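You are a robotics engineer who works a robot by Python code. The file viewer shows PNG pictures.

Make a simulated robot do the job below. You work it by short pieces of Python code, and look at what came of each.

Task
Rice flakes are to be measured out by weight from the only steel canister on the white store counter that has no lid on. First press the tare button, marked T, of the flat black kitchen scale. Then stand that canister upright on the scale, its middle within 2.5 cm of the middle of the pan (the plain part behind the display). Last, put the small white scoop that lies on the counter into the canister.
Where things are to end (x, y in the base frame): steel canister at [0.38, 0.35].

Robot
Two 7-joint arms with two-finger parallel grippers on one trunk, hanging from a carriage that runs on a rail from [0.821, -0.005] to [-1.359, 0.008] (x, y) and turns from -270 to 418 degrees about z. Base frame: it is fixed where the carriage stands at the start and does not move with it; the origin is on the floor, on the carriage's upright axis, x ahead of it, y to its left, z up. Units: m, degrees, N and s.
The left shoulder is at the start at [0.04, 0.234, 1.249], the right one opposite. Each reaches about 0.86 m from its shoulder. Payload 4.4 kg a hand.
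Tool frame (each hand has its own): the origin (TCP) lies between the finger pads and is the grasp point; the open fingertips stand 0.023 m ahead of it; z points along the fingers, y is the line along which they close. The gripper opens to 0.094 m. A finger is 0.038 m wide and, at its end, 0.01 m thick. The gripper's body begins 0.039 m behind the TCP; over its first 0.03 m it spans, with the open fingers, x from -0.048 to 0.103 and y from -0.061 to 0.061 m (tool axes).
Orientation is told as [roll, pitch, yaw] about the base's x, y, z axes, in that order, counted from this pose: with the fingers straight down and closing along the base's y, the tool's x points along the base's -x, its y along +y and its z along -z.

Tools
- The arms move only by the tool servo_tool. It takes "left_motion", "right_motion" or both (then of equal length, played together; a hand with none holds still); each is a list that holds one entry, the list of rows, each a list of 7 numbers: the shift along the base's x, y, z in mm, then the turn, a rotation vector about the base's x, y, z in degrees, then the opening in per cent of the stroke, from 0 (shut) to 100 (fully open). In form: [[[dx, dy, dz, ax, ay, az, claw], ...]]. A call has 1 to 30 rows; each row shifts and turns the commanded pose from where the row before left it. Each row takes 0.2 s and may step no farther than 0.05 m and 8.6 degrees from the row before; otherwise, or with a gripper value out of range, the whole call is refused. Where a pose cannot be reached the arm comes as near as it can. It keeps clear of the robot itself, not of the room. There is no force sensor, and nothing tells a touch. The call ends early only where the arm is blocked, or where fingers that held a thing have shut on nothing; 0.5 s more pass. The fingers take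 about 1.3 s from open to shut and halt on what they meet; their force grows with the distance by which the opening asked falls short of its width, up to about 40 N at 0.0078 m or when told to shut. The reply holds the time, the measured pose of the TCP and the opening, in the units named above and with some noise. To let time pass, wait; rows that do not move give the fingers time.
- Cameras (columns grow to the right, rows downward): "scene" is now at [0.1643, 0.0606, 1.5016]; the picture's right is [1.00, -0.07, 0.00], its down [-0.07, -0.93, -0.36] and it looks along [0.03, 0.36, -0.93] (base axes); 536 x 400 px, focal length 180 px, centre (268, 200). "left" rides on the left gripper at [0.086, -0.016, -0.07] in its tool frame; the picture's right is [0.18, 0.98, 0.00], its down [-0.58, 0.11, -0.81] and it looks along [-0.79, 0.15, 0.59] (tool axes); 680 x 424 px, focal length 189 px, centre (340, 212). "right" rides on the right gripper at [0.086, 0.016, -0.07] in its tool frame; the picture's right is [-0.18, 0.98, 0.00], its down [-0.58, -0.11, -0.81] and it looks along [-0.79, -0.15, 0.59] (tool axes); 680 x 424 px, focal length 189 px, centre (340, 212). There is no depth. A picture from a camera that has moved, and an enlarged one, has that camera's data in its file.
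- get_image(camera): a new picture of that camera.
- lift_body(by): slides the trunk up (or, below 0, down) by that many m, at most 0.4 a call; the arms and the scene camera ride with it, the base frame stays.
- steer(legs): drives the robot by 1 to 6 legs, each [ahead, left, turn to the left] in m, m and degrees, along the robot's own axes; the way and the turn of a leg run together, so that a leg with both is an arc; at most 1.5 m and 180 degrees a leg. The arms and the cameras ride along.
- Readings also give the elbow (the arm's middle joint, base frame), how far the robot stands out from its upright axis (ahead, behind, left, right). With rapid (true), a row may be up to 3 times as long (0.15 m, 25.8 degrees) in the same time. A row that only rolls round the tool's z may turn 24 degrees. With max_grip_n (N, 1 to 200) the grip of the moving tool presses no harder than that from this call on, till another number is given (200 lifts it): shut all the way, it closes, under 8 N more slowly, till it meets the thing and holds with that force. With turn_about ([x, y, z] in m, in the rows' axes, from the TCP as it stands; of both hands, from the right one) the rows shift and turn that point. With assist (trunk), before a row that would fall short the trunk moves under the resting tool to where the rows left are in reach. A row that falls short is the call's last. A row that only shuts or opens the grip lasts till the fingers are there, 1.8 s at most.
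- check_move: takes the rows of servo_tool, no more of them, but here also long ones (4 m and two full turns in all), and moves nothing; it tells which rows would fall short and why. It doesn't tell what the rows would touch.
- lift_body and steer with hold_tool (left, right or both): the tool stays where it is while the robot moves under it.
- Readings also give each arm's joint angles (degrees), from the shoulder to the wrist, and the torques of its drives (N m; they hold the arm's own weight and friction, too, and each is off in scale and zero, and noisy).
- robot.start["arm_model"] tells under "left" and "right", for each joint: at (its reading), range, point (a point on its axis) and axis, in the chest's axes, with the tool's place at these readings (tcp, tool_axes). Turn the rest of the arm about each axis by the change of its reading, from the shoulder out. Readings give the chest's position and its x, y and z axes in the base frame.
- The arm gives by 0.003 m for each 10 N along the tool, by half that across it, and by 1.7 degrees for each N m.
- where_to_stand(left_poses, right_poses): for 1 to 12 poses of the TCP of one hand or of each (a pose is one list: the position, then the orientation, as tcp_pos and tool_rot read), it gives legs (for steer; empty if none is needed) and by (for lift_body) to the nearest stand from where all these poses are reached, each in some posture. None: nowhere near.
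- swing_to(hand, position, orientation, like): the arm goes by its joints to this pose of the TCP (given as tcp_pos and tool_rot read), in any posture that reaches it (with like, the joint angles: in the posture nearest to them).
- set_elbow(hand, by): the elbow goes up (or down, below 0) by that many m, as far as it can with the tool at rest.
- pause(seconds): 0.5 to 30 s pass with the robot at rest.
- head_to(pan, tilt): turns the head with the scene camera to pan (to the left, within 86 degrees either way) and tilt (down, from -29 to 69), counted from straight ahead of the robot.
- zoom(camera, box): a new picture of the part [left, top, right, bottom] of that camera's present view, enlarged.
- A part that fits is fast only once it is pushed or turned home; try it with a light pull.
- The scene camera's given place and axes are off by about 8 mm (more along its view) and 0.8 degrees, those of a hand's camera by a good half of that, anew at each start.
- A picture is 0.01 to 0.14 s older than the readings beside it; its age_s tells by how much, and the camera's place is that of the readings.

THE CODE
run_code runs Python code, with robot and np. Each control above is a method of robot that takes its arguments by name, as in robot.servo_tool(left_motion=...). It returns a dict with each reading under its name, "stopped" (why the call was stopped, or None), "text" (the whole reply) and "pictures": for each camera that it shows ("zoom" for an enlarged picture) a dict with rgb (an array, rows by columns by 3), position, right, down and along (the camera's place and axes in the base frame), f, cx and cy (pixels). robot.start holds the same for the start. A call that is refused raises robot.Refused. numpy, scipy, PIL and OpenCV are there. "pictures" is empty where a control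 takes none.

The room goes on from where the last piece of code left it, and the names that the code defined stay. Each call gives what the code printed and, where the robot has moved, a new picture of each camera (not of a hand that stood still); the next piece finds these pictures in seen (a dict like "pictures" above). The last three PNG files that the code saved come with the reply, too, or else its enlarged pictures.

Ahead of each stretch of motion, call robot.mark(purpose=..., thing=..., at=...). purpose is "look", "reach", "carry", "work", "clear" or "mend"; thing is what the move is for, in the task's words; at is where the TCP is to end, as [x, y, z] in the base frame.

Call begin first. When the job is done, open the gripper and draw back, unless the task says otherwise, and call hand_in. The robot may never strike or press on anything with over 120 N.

Request:
begin()

```text
The code runs in /workdir/runs/start0.
clock: 0.0
left_tcp_pos: [0.6272, 0.2346, 1.0459]
left_tool_rot: [0.1, -0.1, 0.0]
left_gripper_width: 0.0941
left_joint angles: [58.8, -23.5, 37.8, 76.7, -49.4, -115.2, -30.2]
left_joint torques: [20.6, -2.07, -4.2, 6.04, 0.02, 0.48, -0.12]
left_elbow: [0.3538, 0.1017, 1.087]
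right_tcp_pos: [0.5407, 0.0396, 1.1981]
right_tool_rot: [0.0, 0.0, 0.0]
right_gripper_width: 0.0941
right_joint angles: [94.2, 7.3, -77.4, 78.8, -88.4, 103.7, -107.9]
right_joint torques: [23.43, 0.57, 6.41, -1.1, 0.12, 0.19, 0.06]
right_elbow: [0.4121, -0.2508, 1.281]
trunk travel left (down, up): [-0.386, 0.384]
robot x, y, heading: [0.0037, -0.0014, -0.1]
stands out: [0.681, 0.094, 0.31, 0.323]
chest position: [-0.0002, 0.0006, 1.2492]
chest axes: [[1.0, 0.0, 0.0], [0.0, 1.0, 0.0], [0.0, 0.0, 1.0]]
head pan, tilt: [85.9, 68.8]
at 0 s; pictures: scene, right, left
```

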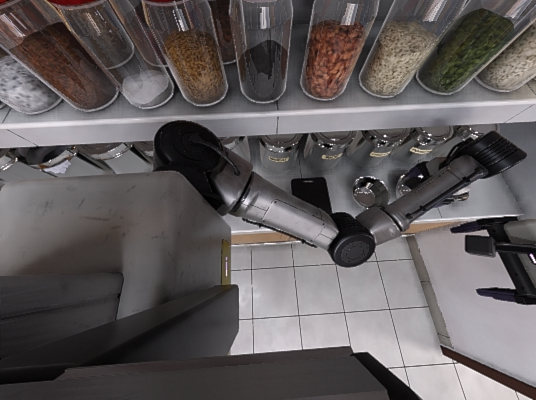

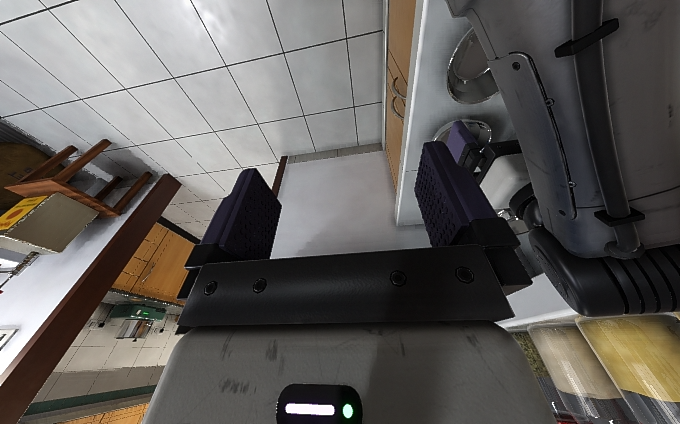

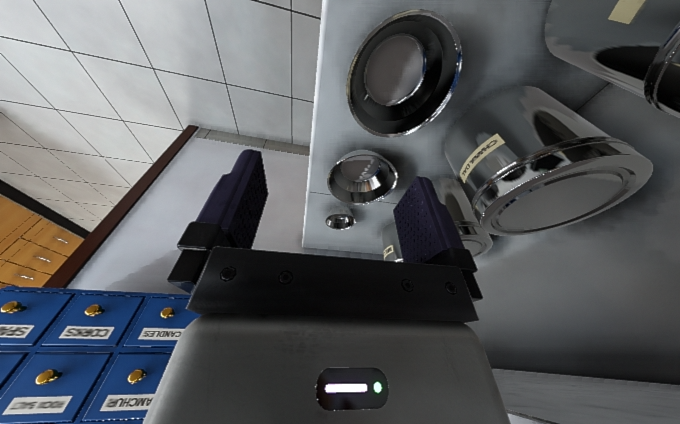

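```python
import json
print(robot.start.keys())
print(json.dumps(robot.start['arm_model'],default=lambda o:np.array(o).tolist()))
for k,p in robot.start['pictures'].items():
    print(k,{a:b for a,b in p.items() if a!='rgb'})
z1=robot.zoom(camera='scene',box=[240,110,400,230])
z2=robot.zoom(camera='scene',box=[370,110,530,230])
z3=robot.zoom(camera='scene',box=[0,110,160,230])
```

```text
dict_keys(['stopped', 'text', 'clock', 'left_tcp_pos', 'left_tool_rot', 'left_gripper_width', 'left_joint angles', 'left_joint torques', 'left_elbow', 'right_tcp_pos', 'right_tool_rot', 'right_gripper_width', 'right_joint angles', 'right_joint torques', 'right_elbow', 'trunk travel left (down, up)', 'robot x, y, heading', 'stands out', 'chest position', 'chest axes', 'head pan, tilt', 'pictures', 'arm_model'])
{"left": {"at": [58.81, -23.49, 37.76, 76.69, -49.4, -115.17, -30.17], "range": [[-66.0, 170.0], [-23.0, 147.0], [-147.0, 147.0], [2.0, 144.0], [-164.0, 164.0], [-115.0, 115.0], [-172.0, 172.0]], "point": [[0.04, 0.1614, 0.0], [0.04, 0.2344, 0.0], [0.1281, 0.1896, -0.0533], [0.3531, 0.1026, -0.1607], [0.454, 0.1338, -0.1348], [0.6272, 0.2345, -0.0405], [0.6272, 0.2345, -0.0955]], "axis": [[0.0, -1.0, 0.0], [0.5179, 0.0, 0.8554], [-0.7845, 0.3986, 0.475], [0.0476, -0.725, 0.6871], [-0.7823, -0.4548, -0.4257], [0.5026, -0.8645, 0.0], [-0.0004, -0.0002, 1.0]], "slides": [false, false, false, false, false, false, false], "tcp": [0.6272, 0.2345, -0.2025], "tool_axes": [[-1.0, 0.0, -0.0004], [0.0, 1.0, 0.0002], [0.0004, 0.0002, -1.0]]}, "right": {"at": [94.19, 7.26, -77.4, 78.76, -88.42, 103.67, -107.85], "range": [[-66.0, 170.0], [-23.0, 147.0], [-147.0, 147.0], [2.0, 144.0], [-164.0, 164.0], [-115.0, 115.0], [-172.0, 172.0]], "point": [[0.04, -0.1614, 0.0], [0.04, -0.2343, 0.0], [0.1512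, -0.2485, 0.0082], [0.4139, -0.2514, 0.0342], [0.4746, -0.1648, 0.0597], [0.5405, 0.0399, 0.112], [0.5405, 0.0399, 0.057]], "axis": [[0.0, -1.0, 0.0], [0.073, 0.0, -0.9973], [0.9893, -0.1263, 0.0724], [-0.0988, -0.2164, 0.9713], [0.2978, 0.9249, 0.2364], [-0.9519, 0.3066, -0.0001], [0.0001, 0.0, -1.0]], "slides": [false, false, false, false, false, false, false], "tcp": [0.5405, 0.0399, -0.05], "tool_axes": [[-1.0, 0.0, -0.0001], [0.0, 1.0, 0.0], [0.0001, 0.0, -1.0]]}}
scene {'position': array([0.1643, 0.0606, 1.5016]), 'right': array([ 0.9975, -0.0707,  0.    ]), 'down': array([-0.0659, -0.9297, -0.3624]), 'along': array([ 0.0256,  0.3614, -0.932 ]), 'f': 179.6, 'cx': 268.0, 'cy': 200.0, 'age_s': 0.039}
right {'position': array([0.4541, 0.0554, 1.2675]), 'right': array([ 0.1863,  0.9825, -0.002 ]), 'down': array([ 0.5815, -0.1086,  0.8063]), 'along': array([ 0.7919, -0.1513, -0.5916]), 'f': 188.7, 'cx': 340.0, 'cy': 212.0, 'age_s': 0.043}
left {'position': array([0.5425, 0.2186, 1.1153]), 'right': array([-1.819e-01,  9.833e-01,  7.000e-04]), 'down': array([0.581 , 0.1068, 0.8068]), 'along': array([ 0.7933,  0.1473, -0.5907]), 'f': 188.7, 'cx': 340.0, 'cy': 212.0, 'age_s': 0.045}
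at 0 s; pictures: 002_zoom.png, 003_zoom.png, 004_zoom.png
```

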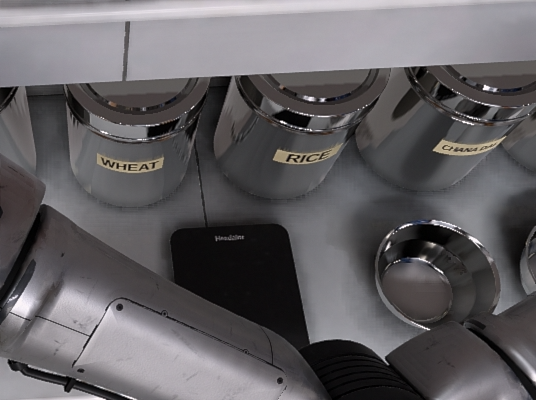

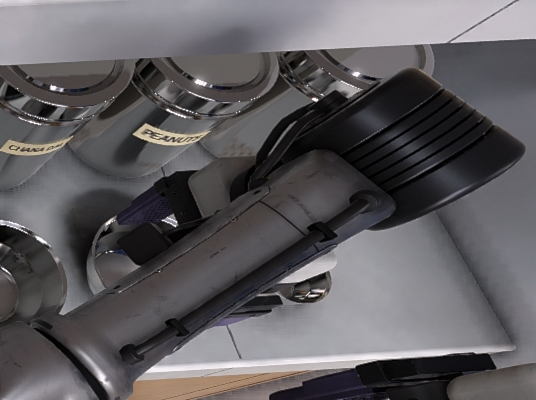

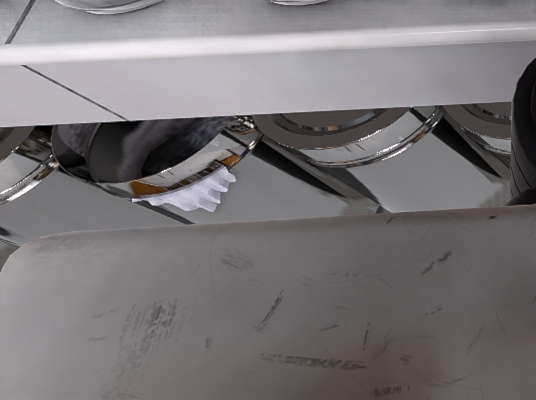

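```python
from PIL import Image, ImageDraw
import cv2
from scipy.spatial.transform import Rotation as Rot
np.set_printoptions(precision=4,suppress=True)
def ray(p,u,v):
    d=np.array(p['along'])+np.array(p['right'])*(u-p['cx'])/p['f']+np.array(p['down'])*(v-p['cy'])/p['f']
    return np.array(p['position']),d/np.linalg.norm(d)
def onz(p,u,v,z):
    o,d=ray(p,u,v); return o+d*(z-o[2])/d[2]
def ony(p,u,v,y):
    o,d=ray(p,u,v); return o+d*(y-o[1])/d[1]
def proj(p,X):
    d=np.array(X)-np.array(p['position'])
    a=d@np.array(p['along'])
    return np.stack([p['cx']+p['f']*(d@np.array(p['right']))/a,p['cy']+p['f']*(d@np.array(p['down']))/a],-1)
def tri(*obs):
    A=np.zeros((3,3));b=np.zeros(3);rs=[]
    for p,u,v in obs:
        o,d=ray(p,u,v);M=np.eye(3)-np.outer(d,d);A+=M;b+=M@o;rs.append((o,M))
    X=np.linalg.solve(A,b)
    return X,[round(float(np.linalg.norm(M@(X-o))),4) for o,M in rs]
def save(p,name,s=2,gain=1.0):
    a=np.clip((p['rgb']/255.)**(1/gain)*255,0,255).astype(np.uint8)
    im=Image.fromarray(a); im.resize((im.width*s,im.height*s),Image.LANCZOS).save(name)
S0=robot.start['pictures']
save(S0['scene'],'a.png',3,1.3)
save(S0['left'],'b.png',2,1.3)
save(S0['right'],'c.png',2,1.3)
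print({a:b for a,b in z1['pictures']['zoom'].items() if a!='rgb'})
for z in (0.7,0.75,0.8,0.85,0.9):
    print(z,onz(S0['scene'],311,195,z),onz(S0['scene'],523,214,z),onz(S0['left'],303,248,z),onz(S0['right'],397,225,z))
print(tri((S0['scene'],523,214),(S0['left'],303,248),(S0['right'],397,225)))
```

```text
{'position': array([0.1643, 0.0606, 1.5016]), 'right': array([ 0.9975, -0.0707,  0.    ]), 'down': array([-0.0659, -0.9297, -0.3624]), 'along': array([ 0.0256,  0.3614, -0.932 ]), 'f': 598.7, 'cx': 94.7, 'cy': 300.0, 'age_s': 0.039}
0.7 [0.3958 0.3826 0.7   ] [1.3637 0.218  0.7   ] [1.4358 0.1947 0.7   ] [1.3934 0.2013 0.7   ]
0.75 [0.3814 0.3625 0.75  ] [1.2889 0.2082 0.75  ] [1.3283 0.1976 0.75  ] [1.3106 0.1885 0.75  ]
0.8 [0.3669 0.3425 0.8   ] [1.214  0.1984 0.8   ] [1.2207 0.2005 0.8   ] [1.2279 0.1756 0.8   ]
0.85 [0.3525 0.3224 0.85  ] [1.1392 0.1885 0.85  ] [1.1132 0.2033 0.85  ] [1.1451 0.1628 0.85  ]
0.9 [0.338  0.3023 0.9   ] [1.0644 0.1787 0.9   ] [1.0056 0.2062 0.9   ] [1.0624 0.1499 0.9   ]
(array([1.2668, 0.1953, 0.7735]), [0.0119, 0.006, 0.0136])
at 0 s; pictures: a.png, b.png, c.png
```

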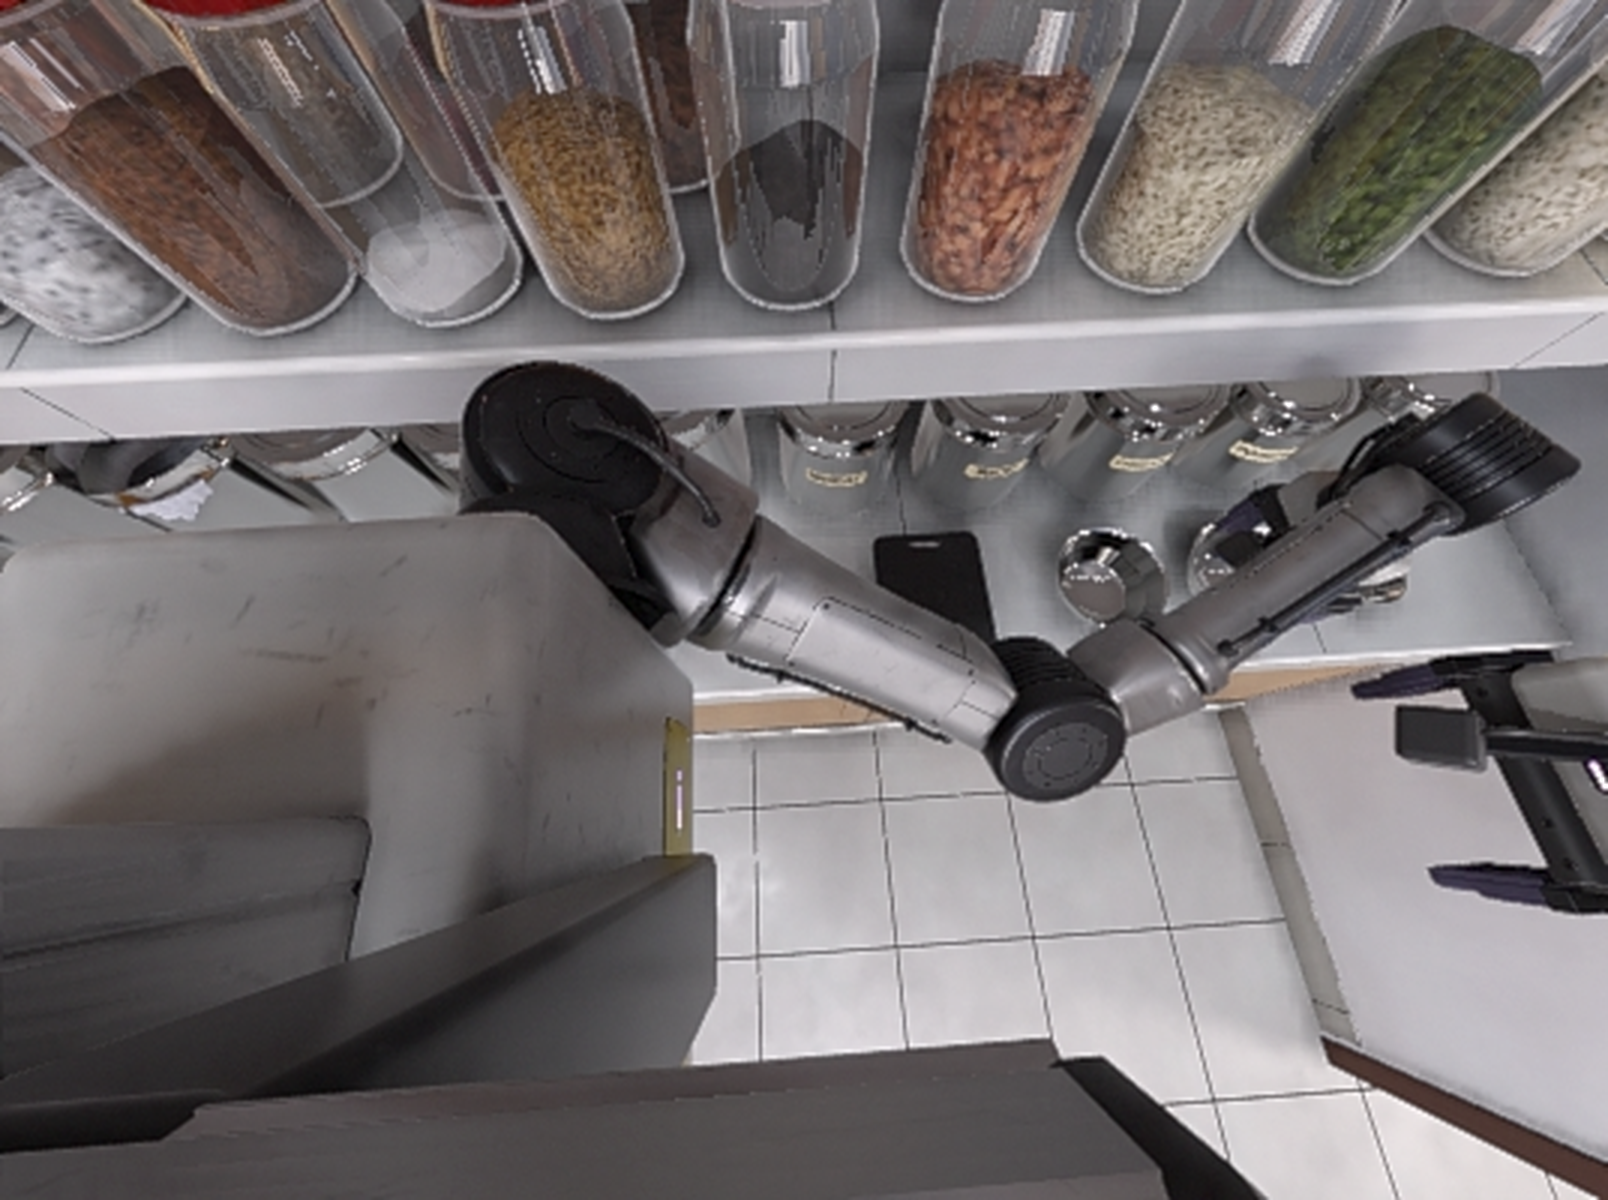

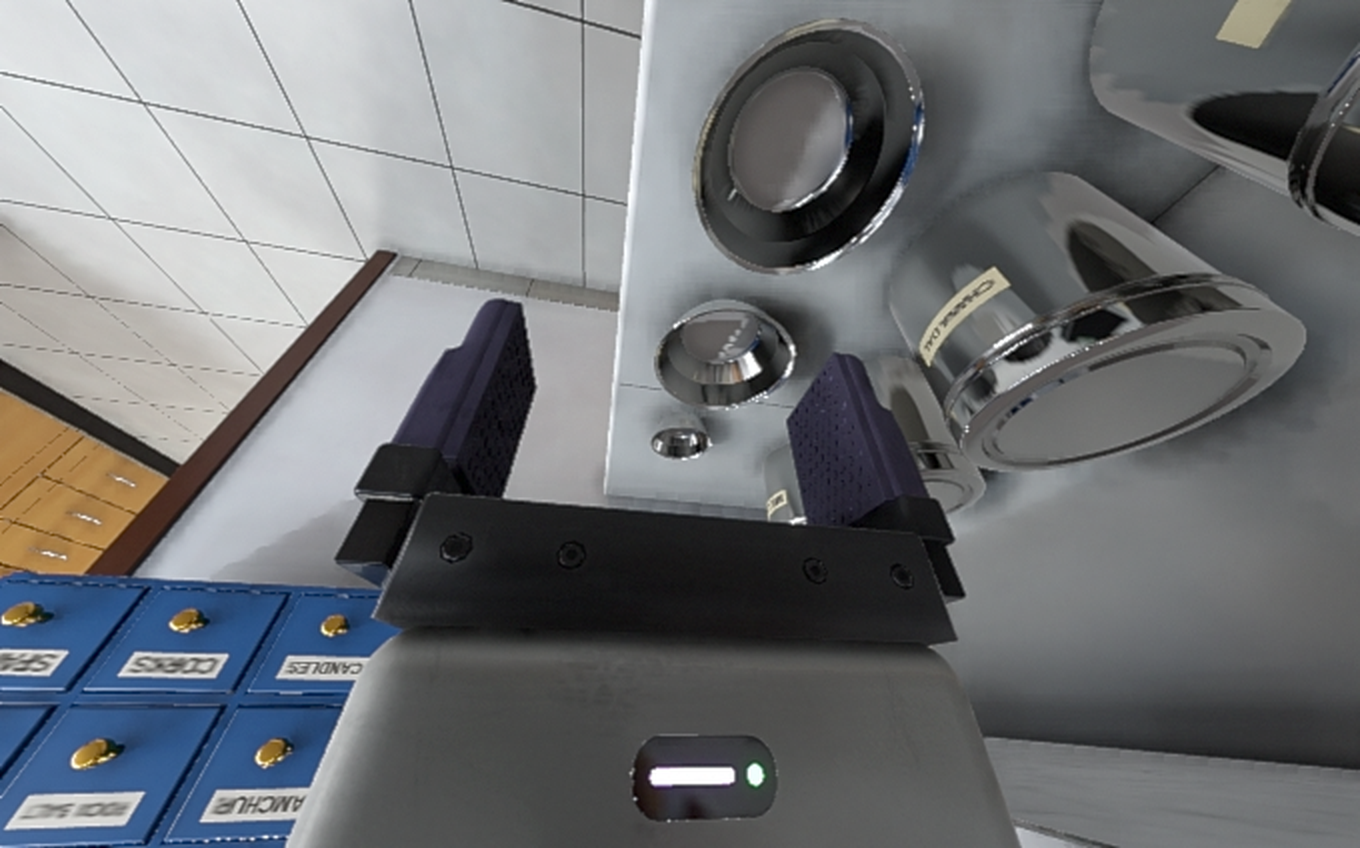

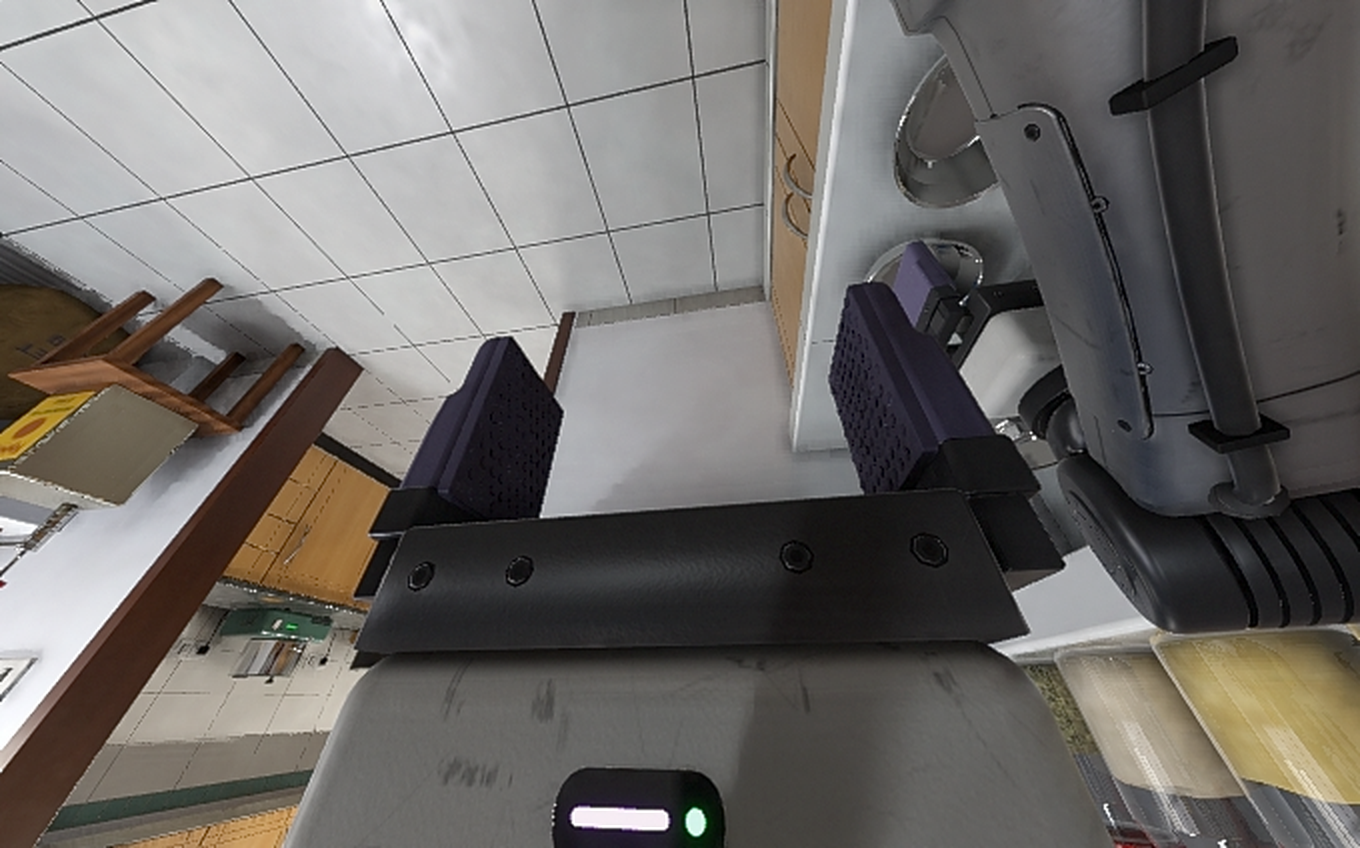

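```python
def plane(p,a,b):
    o,d1=ray(p,*a);_,d2=ray(p,*b);n=np.cross(d1,d2);n/=np.linalg.norm(n);return n,n@o
def line_at_x(pls,x):
    A=np.array([n[1:] for n,c in pls]);b=np.array([c-n[0]*x for n,c in pls]);return np.linalg.lstsq(A,b,rcond=None)[0]
pb=[plane(S0['scene'],(0,148),(535,121)),plane(S0['left'],(495,369),(680,385))]
pt=[plane(S0['scene'],(0,128),(535,103)),plane(S0['left'],(510,414),(545,424))]
pc=[plane(S0['scene'],(232,231),(523,214)),plane(S0['left'],(305,246),(328,0)),plane(S0['right'],(397,225),(427,0))]
for x in (0,0.5,1): print(x,line_at_x(pb,x),line_at_x(pt,x),line_at_x(pc,x))
print(pb,pt,pc)
# bowl bottom centre
print(tri((z1['pictures']['zoom'],416,288),(S0['left'],395,70)))
# seam at counter edge
print(tri((z2['pictures']['zoom'],241,360),(S0['left'],310,191.5),(S0['right'],406,171)))
```

```text
0 [0.3922 1.1247] [0.4239 1.1571] [0.2152 0.7546]
0.5 [0.3862 1.1271] [0.4161 1.16  ] [0.212  0.7383]
1 [0.3803 1.1294] [0.4083 1.1629] [0.2088 0.722 ]
[(array([-0.0058, -0.752 , -0.6591]), np.float64(-1.036255708974204)), (array([-0.0055, -0.0716,  0.9974]), np.float64(1.0937808846987522))] [(array([-0.0065, -0.6897, -0.7241]), np.float64(-1.1301778890211422)), (array([-0.0091, -0.2225,  0.9749]), np.float64(1.0337084493008253))] [(array([-0.0116, -0.9778, -0.2093]), np.float64(-0.37545659636134143)), (array([ 0.006 ,  0.9997, -0.0229]), np.float64(0.19627493956557196)), (array([0.0164, 0.9615, 0.2743]), np.float64(0.40841085551601347))]
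(array([0.6426, 0.3439, 0.7156]), [0.0072, 0.0072])
(array([0.9458, 0.2089, 0.7464]), [0.0129, 0.0064, 0.0081])
at 0 s; pictures: none, as the robot has not moved
```

```python
robot.mark(purpose='look',thing='free room beside the counter',at=robot.start['left_tcp_pos'])
r=robot.head_to(pan=-70,tilt=40)
print(r['text'])
H1=r['pictures']['scene'] if 'scene' in r['pictures'] else robot.get_image(camera='scene')['pictures']['scene']
print({a:b for a,b in H1.items() if a!='rgb'})
save(H1,'a.png',2,1.2)
```

```text
clock: 2.8
left_tcp_pos: [0.6272, 0.2347, 1.0459]
left_tool_rot: [0.1, -0.1, 0.0]
left_gripper_width: 0.0941
left_joint angles: [58.8, -23.5, 37.8, 76.7, -49.4, -115.2, -30.2]
left_joint torques: [21.14, -2.77, -3.39, 7.01, 0.02, 0.3, -0.02]
left_elbow: [0.3538, 0.1017, 1.087]
right_tcp_pos: [0.5407, 0.0396, 1.1981]
right_tool_rot: [0.0, 0.0, 0.0]
right_gripper_width: 0.0941
right_joint angles: [94.2, 7.3, -77.4, 78.8, -88.4, 103.7, -107.9]
right_joint torques: [23.25, -0.19, 7.38, -1.3, 0.11, 0.16, 0.0]
right_elbow: [0.4121, -0.2508, 1.281]
trunk travel left (down, up): [-0.386, 0.384]
robot x, y, heading: [0.0037, -0.0014, -0.1]
stands out: [0.681, 0.094, 0.31, 0.323]
chest position: [-0.0002, 0.0006, 1.2492]
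chest axes: [[1.0, 0.0, 0.0], [0.0, 1.0, 0.0], [0.0, 0.0, 1.0]]
head pan, tilt: [-70.0, 40.0]
{'position': array([ 0.1928, -0.0898,  1.5413]), 'right': array([-0.9396, -0.3423,  0.    ]), 'down': array([-0.2199,  0.6036, -0.7664]), 'along': array([ 0.2623, -0.7201, -0.6424]), 'f': 179.6, 'cx': 268.0, 'cy': 200.0, 'age_s': 0.043}
at 3 s; pictures: scene, a.png
```

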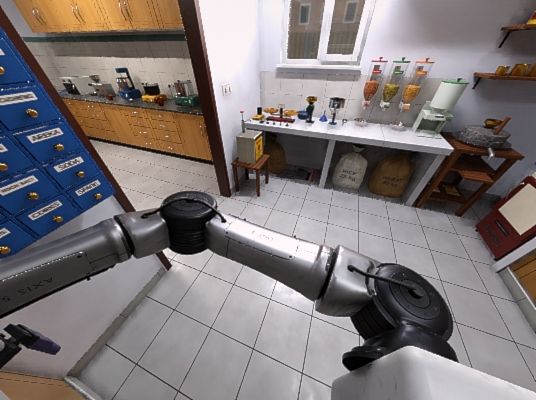

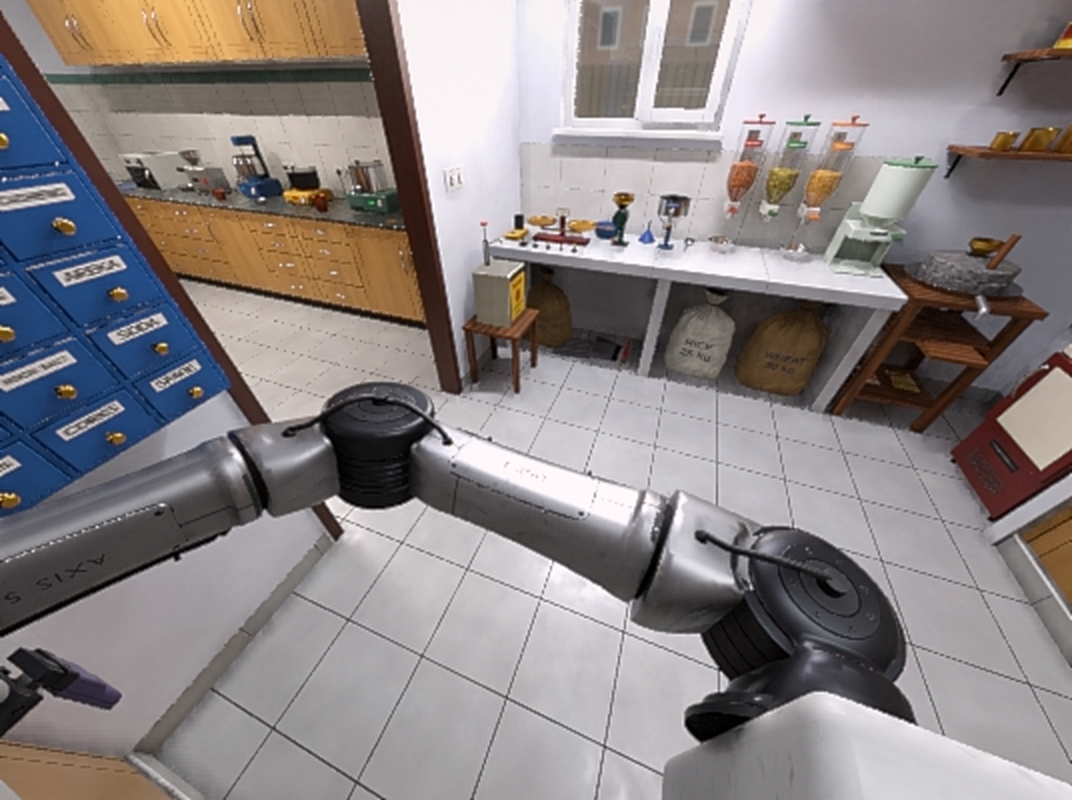

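```python
robot.mark(purpose='look',thing='flat black kitchen scale',at=robot.start['left_tcp_pos'])
r=robot.head_to(pan=86,tilt=60)
H2=robot.get_image(camera='scene')['pictures']['scene']
AM=robot.start['arm_model']
def fk(side,q,chest=None,axes=None):
    m=AM[side];R=np.eye(3);t=np.zeros(3);pts=[];axs=[]
    for i in range(7):
        p=np.array(m['point'][i]);a=np.array(m['axis'][i]);a=a/np.linalg.norm(a)
        pts.append(R@p+t);axs.append(R@a)
        Ri=Rot.from_rotvec(a*np.radians(q[i]-m['at'][i])).as_matrix()
        t=R@(p-Ri@p)+t;R=R@Ri
    tcp=R@np.array(m['tcp'])+t;T=R@np.array(m['tool_axes']).T
    pts=np.array(pts);axs=np.array(axs)
    if chest is not None:
        A=np.array(axes).T;pts=pts@A.T+chest;tcp=A@tcp+chest;T=A@T;axs=axs@A.T
    return tcp,T,pts,axs
R0=np.diag([-1.,1,-1])
def rpy2R(r): return Rot.from_euler('xyz',r,degrees=True).as_matrix()@R0
def R2rpy(R): return Rot.from_matrix(R@R0.T).as_euler('xyz',degrees=True)
from scipy.optimize import least_squares
def fitcircle(P):
    P=np.array(P)[:,:2];A=np.c_[2*P,np.ones(len(P))];s=np.linalg.lstsq(A,(P**2).sum(1),rcond=None)[0]
    c=s[:2];r=np.sqrt(s[2]+c@c);return c,r,np.abs(np.linalg.norm(P-c,axis=1)-r).max()
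Z3=z3['pictures']['zoom'];Z1=z1['pictures']['zoom']
for z in (0.9,0.93,0.96,1.0):
    print(z,fitcircle([onz(Z3,u,v,z) for u,v in [(52,130),(56,158),(80,178),(110,183),(150,176),(190,157),(220,133),(232,117)]]),
      fitcircle([onz(Z3,u,v,z) for u,v in [(254,120),(275,142),(310,150),(350,143),(385,128),(410,110)]]),
      fitcircle([onz(S0['left'],u/2,v/2,z) for u,v in [(960,440),(985,462),(1040,470),(1150,445),(1250,392),(1305,335),(1270,308),(1200,305),(1100,335),(1000,390)]]))
print(fitcircle([onz(Z1,u,v,0.75) for u,v in [(72,170),(90,197),(125,208),(160,202),(182,180)]]))
c=robot.check_move(left_motion=[[[-200,15,-130,0,0,0,0]]])
print(c)
```

```text
0.9 (array([-0.715 ,  0.6132]), np.float64(0.10849777864793825), np.float64(0.0005589341340782178)) (array([-0.4892,  0.6471]), np.float64(0.11195684789456613), np.float64(0.00129417117227687)) (array([0.7381, 0.6491]), np.float64(0.11409496068490436), np.float64(0.007930679019713227))
0.93 (array([-0.6711,  0.5857]), np.float64(0.1030873176116392), np.float64(0.0005310617537230694)) (array([-0.4566,  0.6179]), np.float64(0.10637389337854503), np.float64(0.0012296347108912975)) (array([0.7109, 0.5891]), np.float64(0.09819691692946156), np.float64(0.0068256145952310665))
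0.96 (array([-0.6273,  0.5581]), np.float64(0.09767685657533744), np.float64(0.0005031893733651732)) (array([-0.424 ,  0.5886]), np.float64(0.10079093886253272), np.float64(0.0011650982495096524)) (array([0.6836, 0.5291]), np.float64(0.08229887317401674), np.float64(0.005720550170746741))
1.0 (array([-0.5688,  0.5214]), np.float64(0.09046290852694046), np.float64(0.00046602619956079283)) (array([-0.3806,  0.5496]), np.float64(0.09334699950783909), np.float64(0.001079049634331808)) (array([0.6473, 0.4491]), np.float64(0.061101481500089906), np.float64(0.004247130938100495))
(array([0.2508, 0.5742]), np.float64(0.08643124440909718), np.float64(0.0013096404223495034))
{'stopped': None, 'text': 'left hand would fall short: row 1 (row 1: joint 2, 6 at its end (1 is at the shoulder); short by 0.236 m and 0.0 degrees; another posture of the arm reaches the last pose; with assist the robot looks for a place from which the rows are in reach)', 'left hand would fall short': 'row 1 (row 1: joint 2, 6 at its end (1 is at the shoulder); short by 0.236 m and 0.0 degrees; another posture of the arm reaches the last pose; with assist the robot looks for a place from which the rows are in reach)', 'pictures': {}}
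at 6 s; pictures: scene
```

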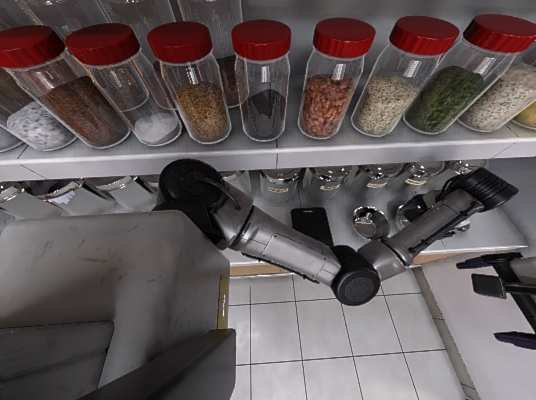

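```python
from scipy.interpolate import PchipInterpolator, CubicSpline
from scipy.spatial.transform import Slerp
ST=r
def pose(side,st=None):
    st=st or ST
    return np.array(st[side+'_tcp_pos']),rpy2R(st[side+'_tool_rot'])
def path(side,wps,step=0.035,astep=6.5,nmin=3,claw0=None,start=None):
    """wps: list of (pos,R,claw). smooth path through them, eased at both ends -> rows, poses"""
    p0,Ra=start or pose(side)
    c0=ST[side+'_gripper_width']/0.0941*100 if claw0 is None else claw0
    P=[p0]+[np.array(w[0],float) for w in wps];Rs=[Ra]+[w[1] for w in wps];C=[c0]+[w[2] for w in wps]
    L=[max(np.linalg.norm(P[i+1]-P[i])/step,np.degrees(Rot.from_matrix(Rs[i+1]@Rs[i].T).magnitude())/astep,1e-3) for i in range(len(wps))]
    s=np.r_[0,np.cumsum(L)]
    fp=PchipInterpolator(s,np.array(P));fr=Slerp(s,Rot.from_matrix(np.array(Rs)))
    n=max(nmin,int(np.ceil(s[-1]))+2)
    while True:
        w=np.ones(n);w[0]=w[-1]=0.35
        if n>4:w[1]=w[-2]=0.75
        u=np.clip(np.r_[0,np.cumsum(w)]/w.sum()*s[-1],0,s[-1])
        pp=fp(u);rr=fr(u);cc=np.interp(u,s,C)
        rows=[list(map(float,np.r_[(pp[i+1]-pp[i])*1000,(rr[i+1]*rr[i].inv()).as_rotvec(degrees=True),np.clip(cc[i+1],0,100)])) for i in range(n)]
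        a=np.array(rows)
        if np.linalg.norm(a[:,:3],axis=1).max()<49.5 and np.linalg.norm(a[:,3:6],axis=1).max()<8.5:break
        n+=1
    return rows,[(pp[i],rr[i].as_matrix()) for i in range(n+1)]
def show(r,side='left'):
    print('stopped',r['stopped'],'| t',r['clock'],'| tcp',r[side+'_tcp_pos'],r[side+'_tool_rot'],'w',r[side+'_gripper_width'])
    print(' q',r[side+'_joint angles'],'tau',r[side+'_joint torques'],'elbow',r[side+'_elbow'],'chest',r['chest position'],'base',r['robot x, y, heading'],'out',r['stands out'])
def run(side,rows,**kw):
    global ST
    ST=robot.servo_tool(**{side+'_motion':[rows]},**kw);show(ST,side);return ST
def chk(side,rows): return robot.check_move(**{side+'_motion':[rows]})['text']
def ik(side,p,R,q0,chest,axes=np.eye(3),wq=1e-4):
    lo,hi=np.array(AM[side]['range']).T
    q0=np.clip(q0,lo+1e-3,hi-1e-3)
    def f(q):
        t,T,_,_=fk(side,q,np.array(chest),axes)
        return np.r_[t-p,0.2*Rot.from_matrix(T@R.T).as_rotvec(),wq*(q-q0)]
    s=least_squares(f,q0,bounds=(lo,hi));return s.x,np.linalg.norm(s.fun[:6])
def sim(side,poses,q0=None,chest=None,axes=None,every=2):
    q=np.array(ST[side+'_joint angles'] if q0 is None else q0);chest=ST['chest position'] if chest is None else chest;axes=ST['chest axes'] if axes is None else axes
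    for i,(p,R) in enumerate(poses):
        q,e=ik(side,p,R,q,chest,axes)
        if i%every==0 or i==len(poses)-1:
            _,_,pts,_=fk(side,q,np.array(chest),axes);print(i,p.round(3),q.round(0),round(e,4),'elb',pts[3].round(3))
    return q
for pit in (0,-10,-20):
    rows,ps=path('left',[([0.53,0.245,0.95],rpy2R([0,pit,0]),50),([0.36,0.25,0.89],rpy2R([0,pit,0]),0)])
    print(pit,len(rows),chk('left',rows));sim('left',ps,every=3)
zz=robot.zoom(camera='scene',box=[436,240,536,335])
```

```text
0 12 left hand would fall short: row 2, 3, 4, 5, 6, 7, 8, 9, 10, 11, 12 (row 2: joint 2, 6 at its end (1 is at the shoulder); short by 0.013 m and 0.0 degrees; another posture of the arm reaches the last pose; with assist the robot looks for a place from which the rows are in reach)
0 [0.627 0.235 1.046] [  58.  -23.   37.   76.  -48. -115.  -30.] 0.0022 elb [0.353 0.106 1.086]
3 [0.584 0.24  0.993] [  47.  -23.   32.   86.  -43. -115.  -31.] 0.0064 elb [0.315 0.104 1.029]
6 [0.512 0.246 0.94 ] [  31.  -23.   26.  101.  -37. -115.  -32.] 0.0133 elb [0.246 0.101 0.965]
9 [0.427 0.249 0.904] [  15.  -23.   21.  116.  -31. -115.  -32.] 0.0181 elb [0.161 0.099 0.921]
12 [0.36 0.25 0.89] [   4.  -23.   18.  126.  -27. -115.  -32.] 0.0199 elb [0.092 0.097 0.903]
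-10 12 left hand would fall short: row 2, 3, 4, 5, 6, 7, 8, 9, 10, 11, 12 (row 2: the arm would meet the robot's body; short by 0.006 m and 0.0 degrees; another posture of the arm reaches the last pose; with assist the robot looks for a place from which the rows are in reach)
0 [0.627 0.235 1.046] [  58.  -23.   37.   76.  -48. -115.  -30.] 0.0022 elb [0.353 0.106 1.086]
3 [0.584 0.24  0.993] [  45.  -23.   30.   90.  -40. -114.  -30.] 0.0 elb [0.306 0.103 1.02 ]
6 [0.512 0.246 0.94 ] [  28.  -23.   24.  107.  -30. -112.  -31.] 0.0 elb [0.23  0.1   0.954]
9 [0.427 0.249 0.904] [  13.  -23.   21.  120.  -25. -113.  -31.] 0.0 elb [0.149 0.099 0.916]
12 [0.36 0.25 0.89] [   2.  -23.   19.  130.  -21. -113.  -31.] 0.0 elb [0.083 0.098 0.902]
-20 12 left hand would fall short: row 2, 3, 4, 5, 6, 7, 8, 9, 10, 11, 12 (row 2: the arm would meet the robot's body; short by 0.011 m and 1.0 degrees; another posture of the arm reaches the last pose; with assist the robot looks for a place from which the rows are in reach)
0 [0.627 0.235 1.046] [  58.  -23.   37.   76.  -48. -115.  -30.] 0.0022 elb [0.353 0.106 1.086]
3 [0.584 0.24  0.993] [  43.  -23.   28.   94.  -36. -112.  -30.] 0.0001 elb [0.298 0.102 1.01 ]
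6 [0.512 0.246 0.94 ] [  24.  -23.   22.  112.  -23. -105.  -29.] 0.0 elb [0.207 0.1   0.941]
9 [0.427 0.249 0.904] [   9.  -23.   20.  124.  -18. -105.  -30.] 0.0 elb [0.122 0.098 0.909]
12 [0.36 0.25 0.89] [  -3.  -23.   18.  134.  -13. -104.  -29.] 0.0 elb [0.053 0.098 0.9  ]
at 6 s; pictures: scene, 015_zoom.png
```

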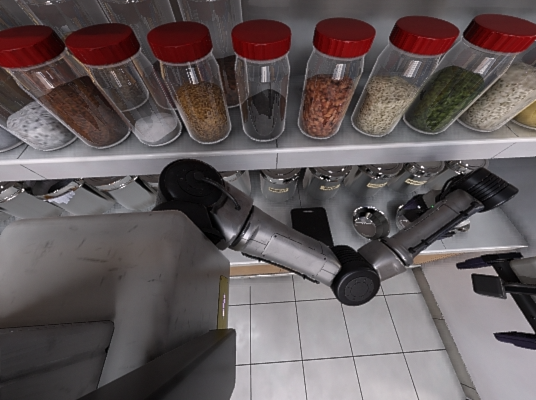

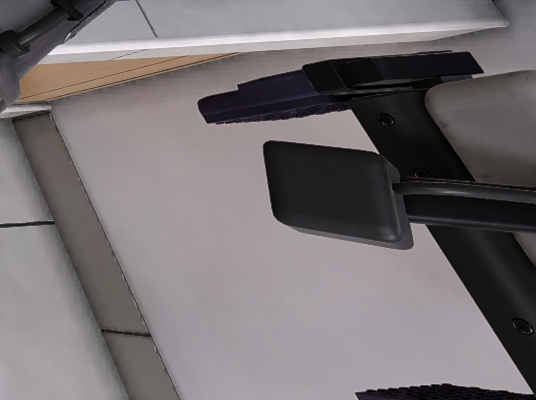

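```python
robot.mark(purpose='reach',thing='tare button of the kitchen scale',at=[0.387,0.235,1.046])
ST=robot.steer(legs=[[-0.24,0,0]]);show(ST)
def grab(c): return robot.get_image(camera=c)['pictures'][c]
def zoom(c,box): return robot.zoom(camera=c,box=[int(b) for b in box])['pictures']['zoom']
A_s=grab('scene');A_l=grab('left');A_r=grab('right')
save(A_s,'a.png',3,1.3);save(A_l,'b.png',2,1.3)
```

```text
stopped None | t 7.7 | tcp [0.3882, 0.235, 1.0454] [0.1, -0.1, -0.1] w 0.0941
 q [58.8, -23.5, 37.8, 76.7, -49.4, -115.2, -30.2] tau [20.66, -2.22, -3.8, 6.66, 0.07, 0.31, -0.07] elbow [0.1139, 0.1017, 1.0884] chest [-0.2385, 0.0007, 1.2483] base [-0.239, 0.0029, -0.2] out [0.681, 0.094, 0.31, 0.324]
at 8 s; pictures: scene, right, left, a.png, b.png
```

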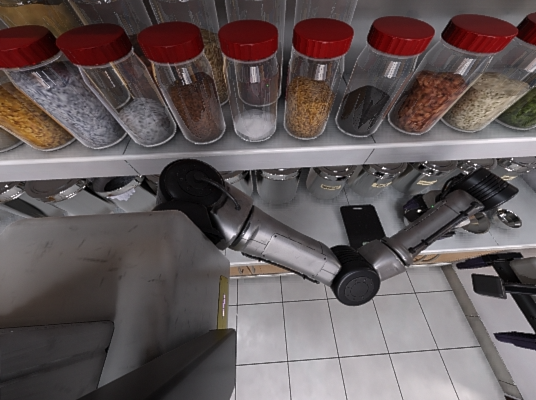

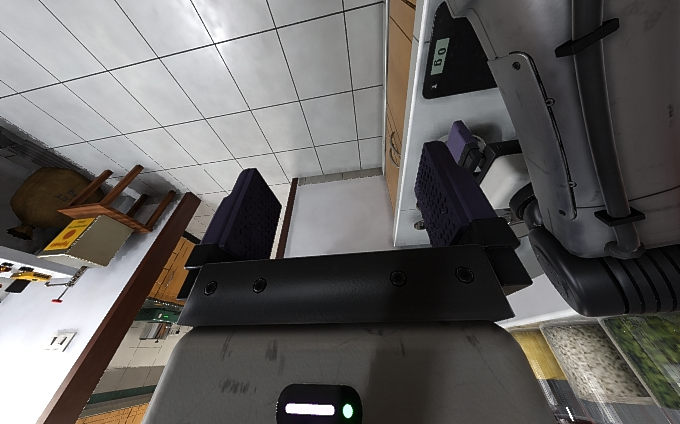

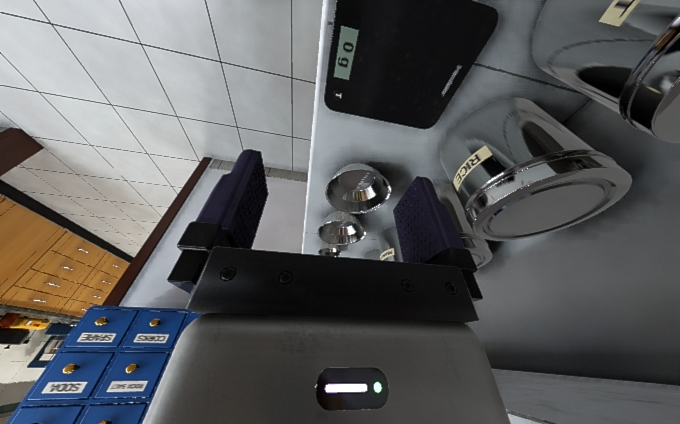

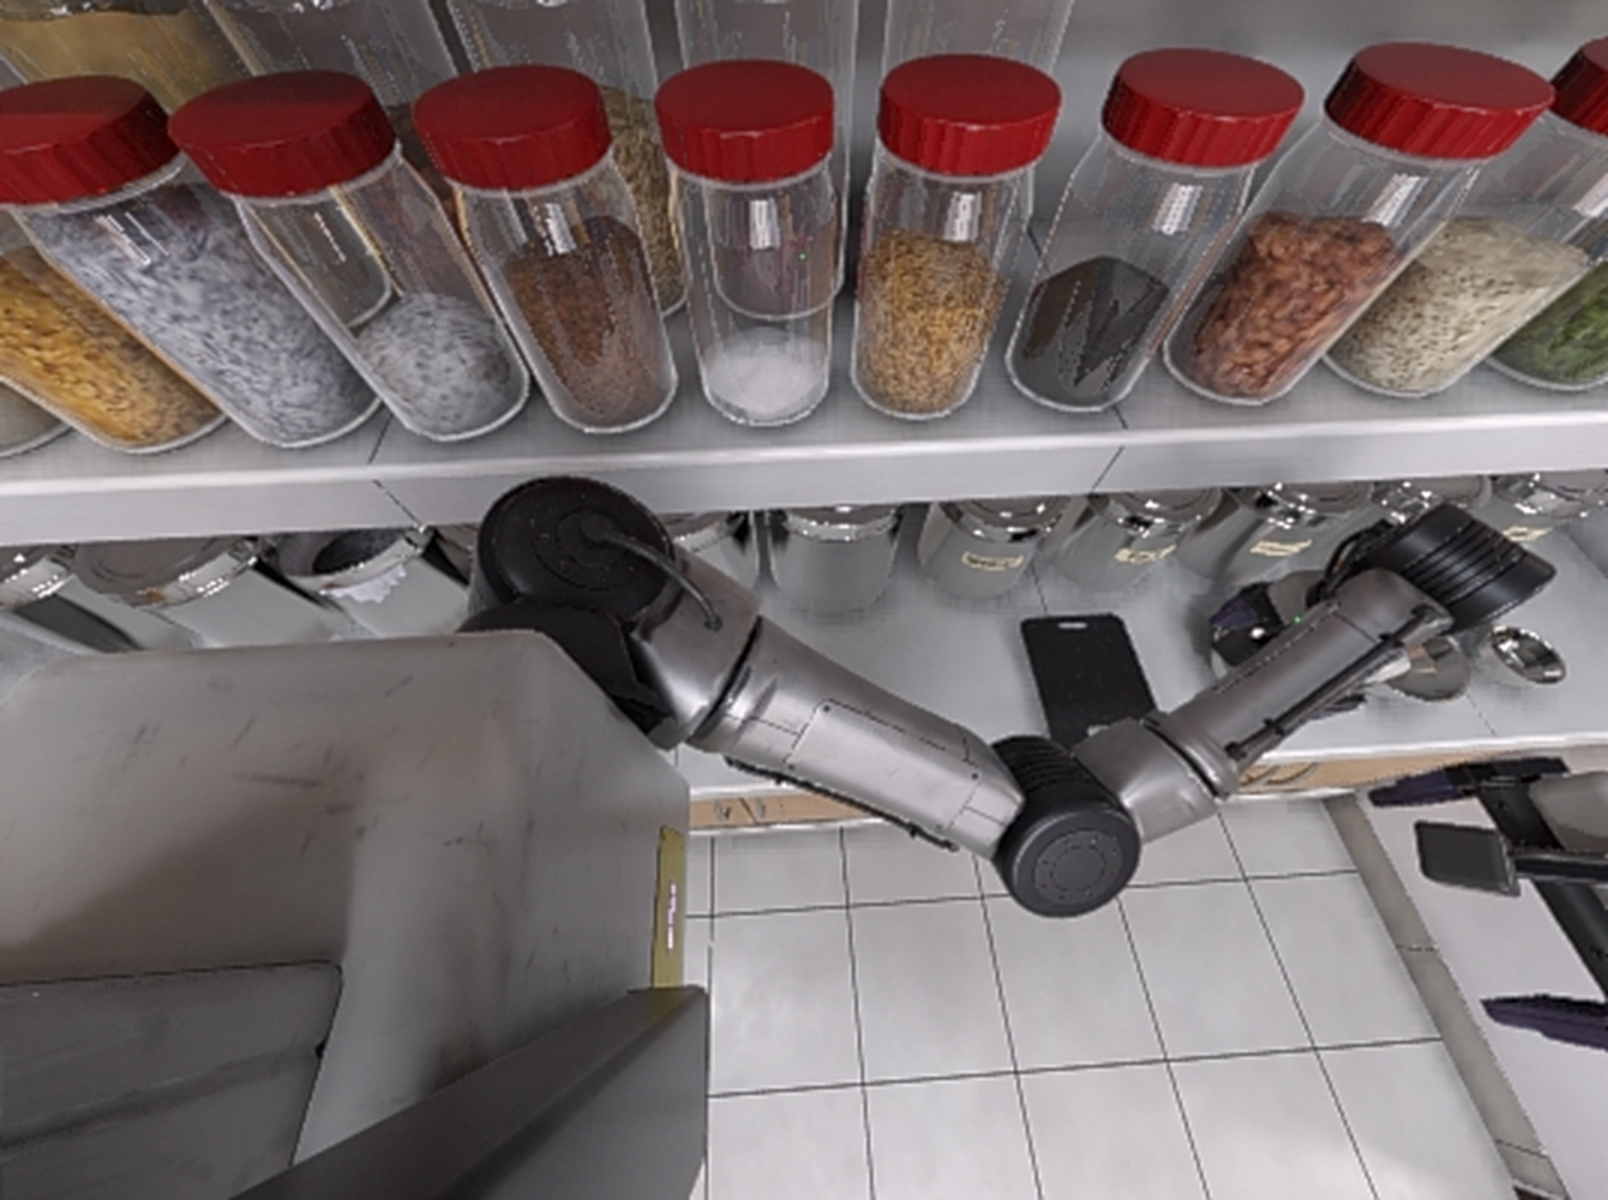

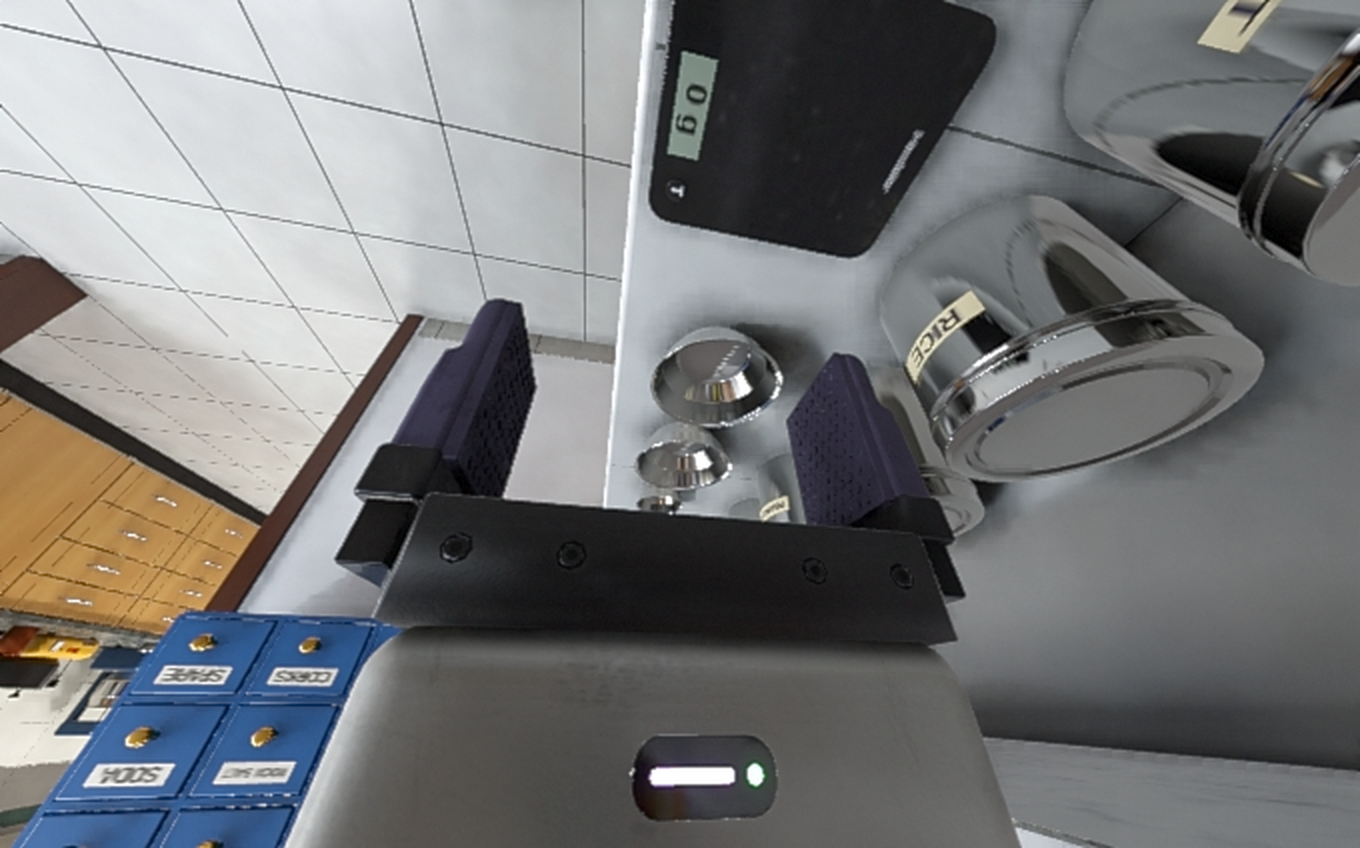

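```python
A_lz=zoom('left',[310,0,520,131]);A_rz=zoom('right',[380,0,550,106]);A_sz=zoom('scene',[320,185,410,252])
save(A_lz,'a.png',2,1.5);save(A_rz,'b.png',2,1.5);save(A_sz,'c.png',2,1.5)
```

```text
at 8 s; pictures: a.png, b.png, c.png
```

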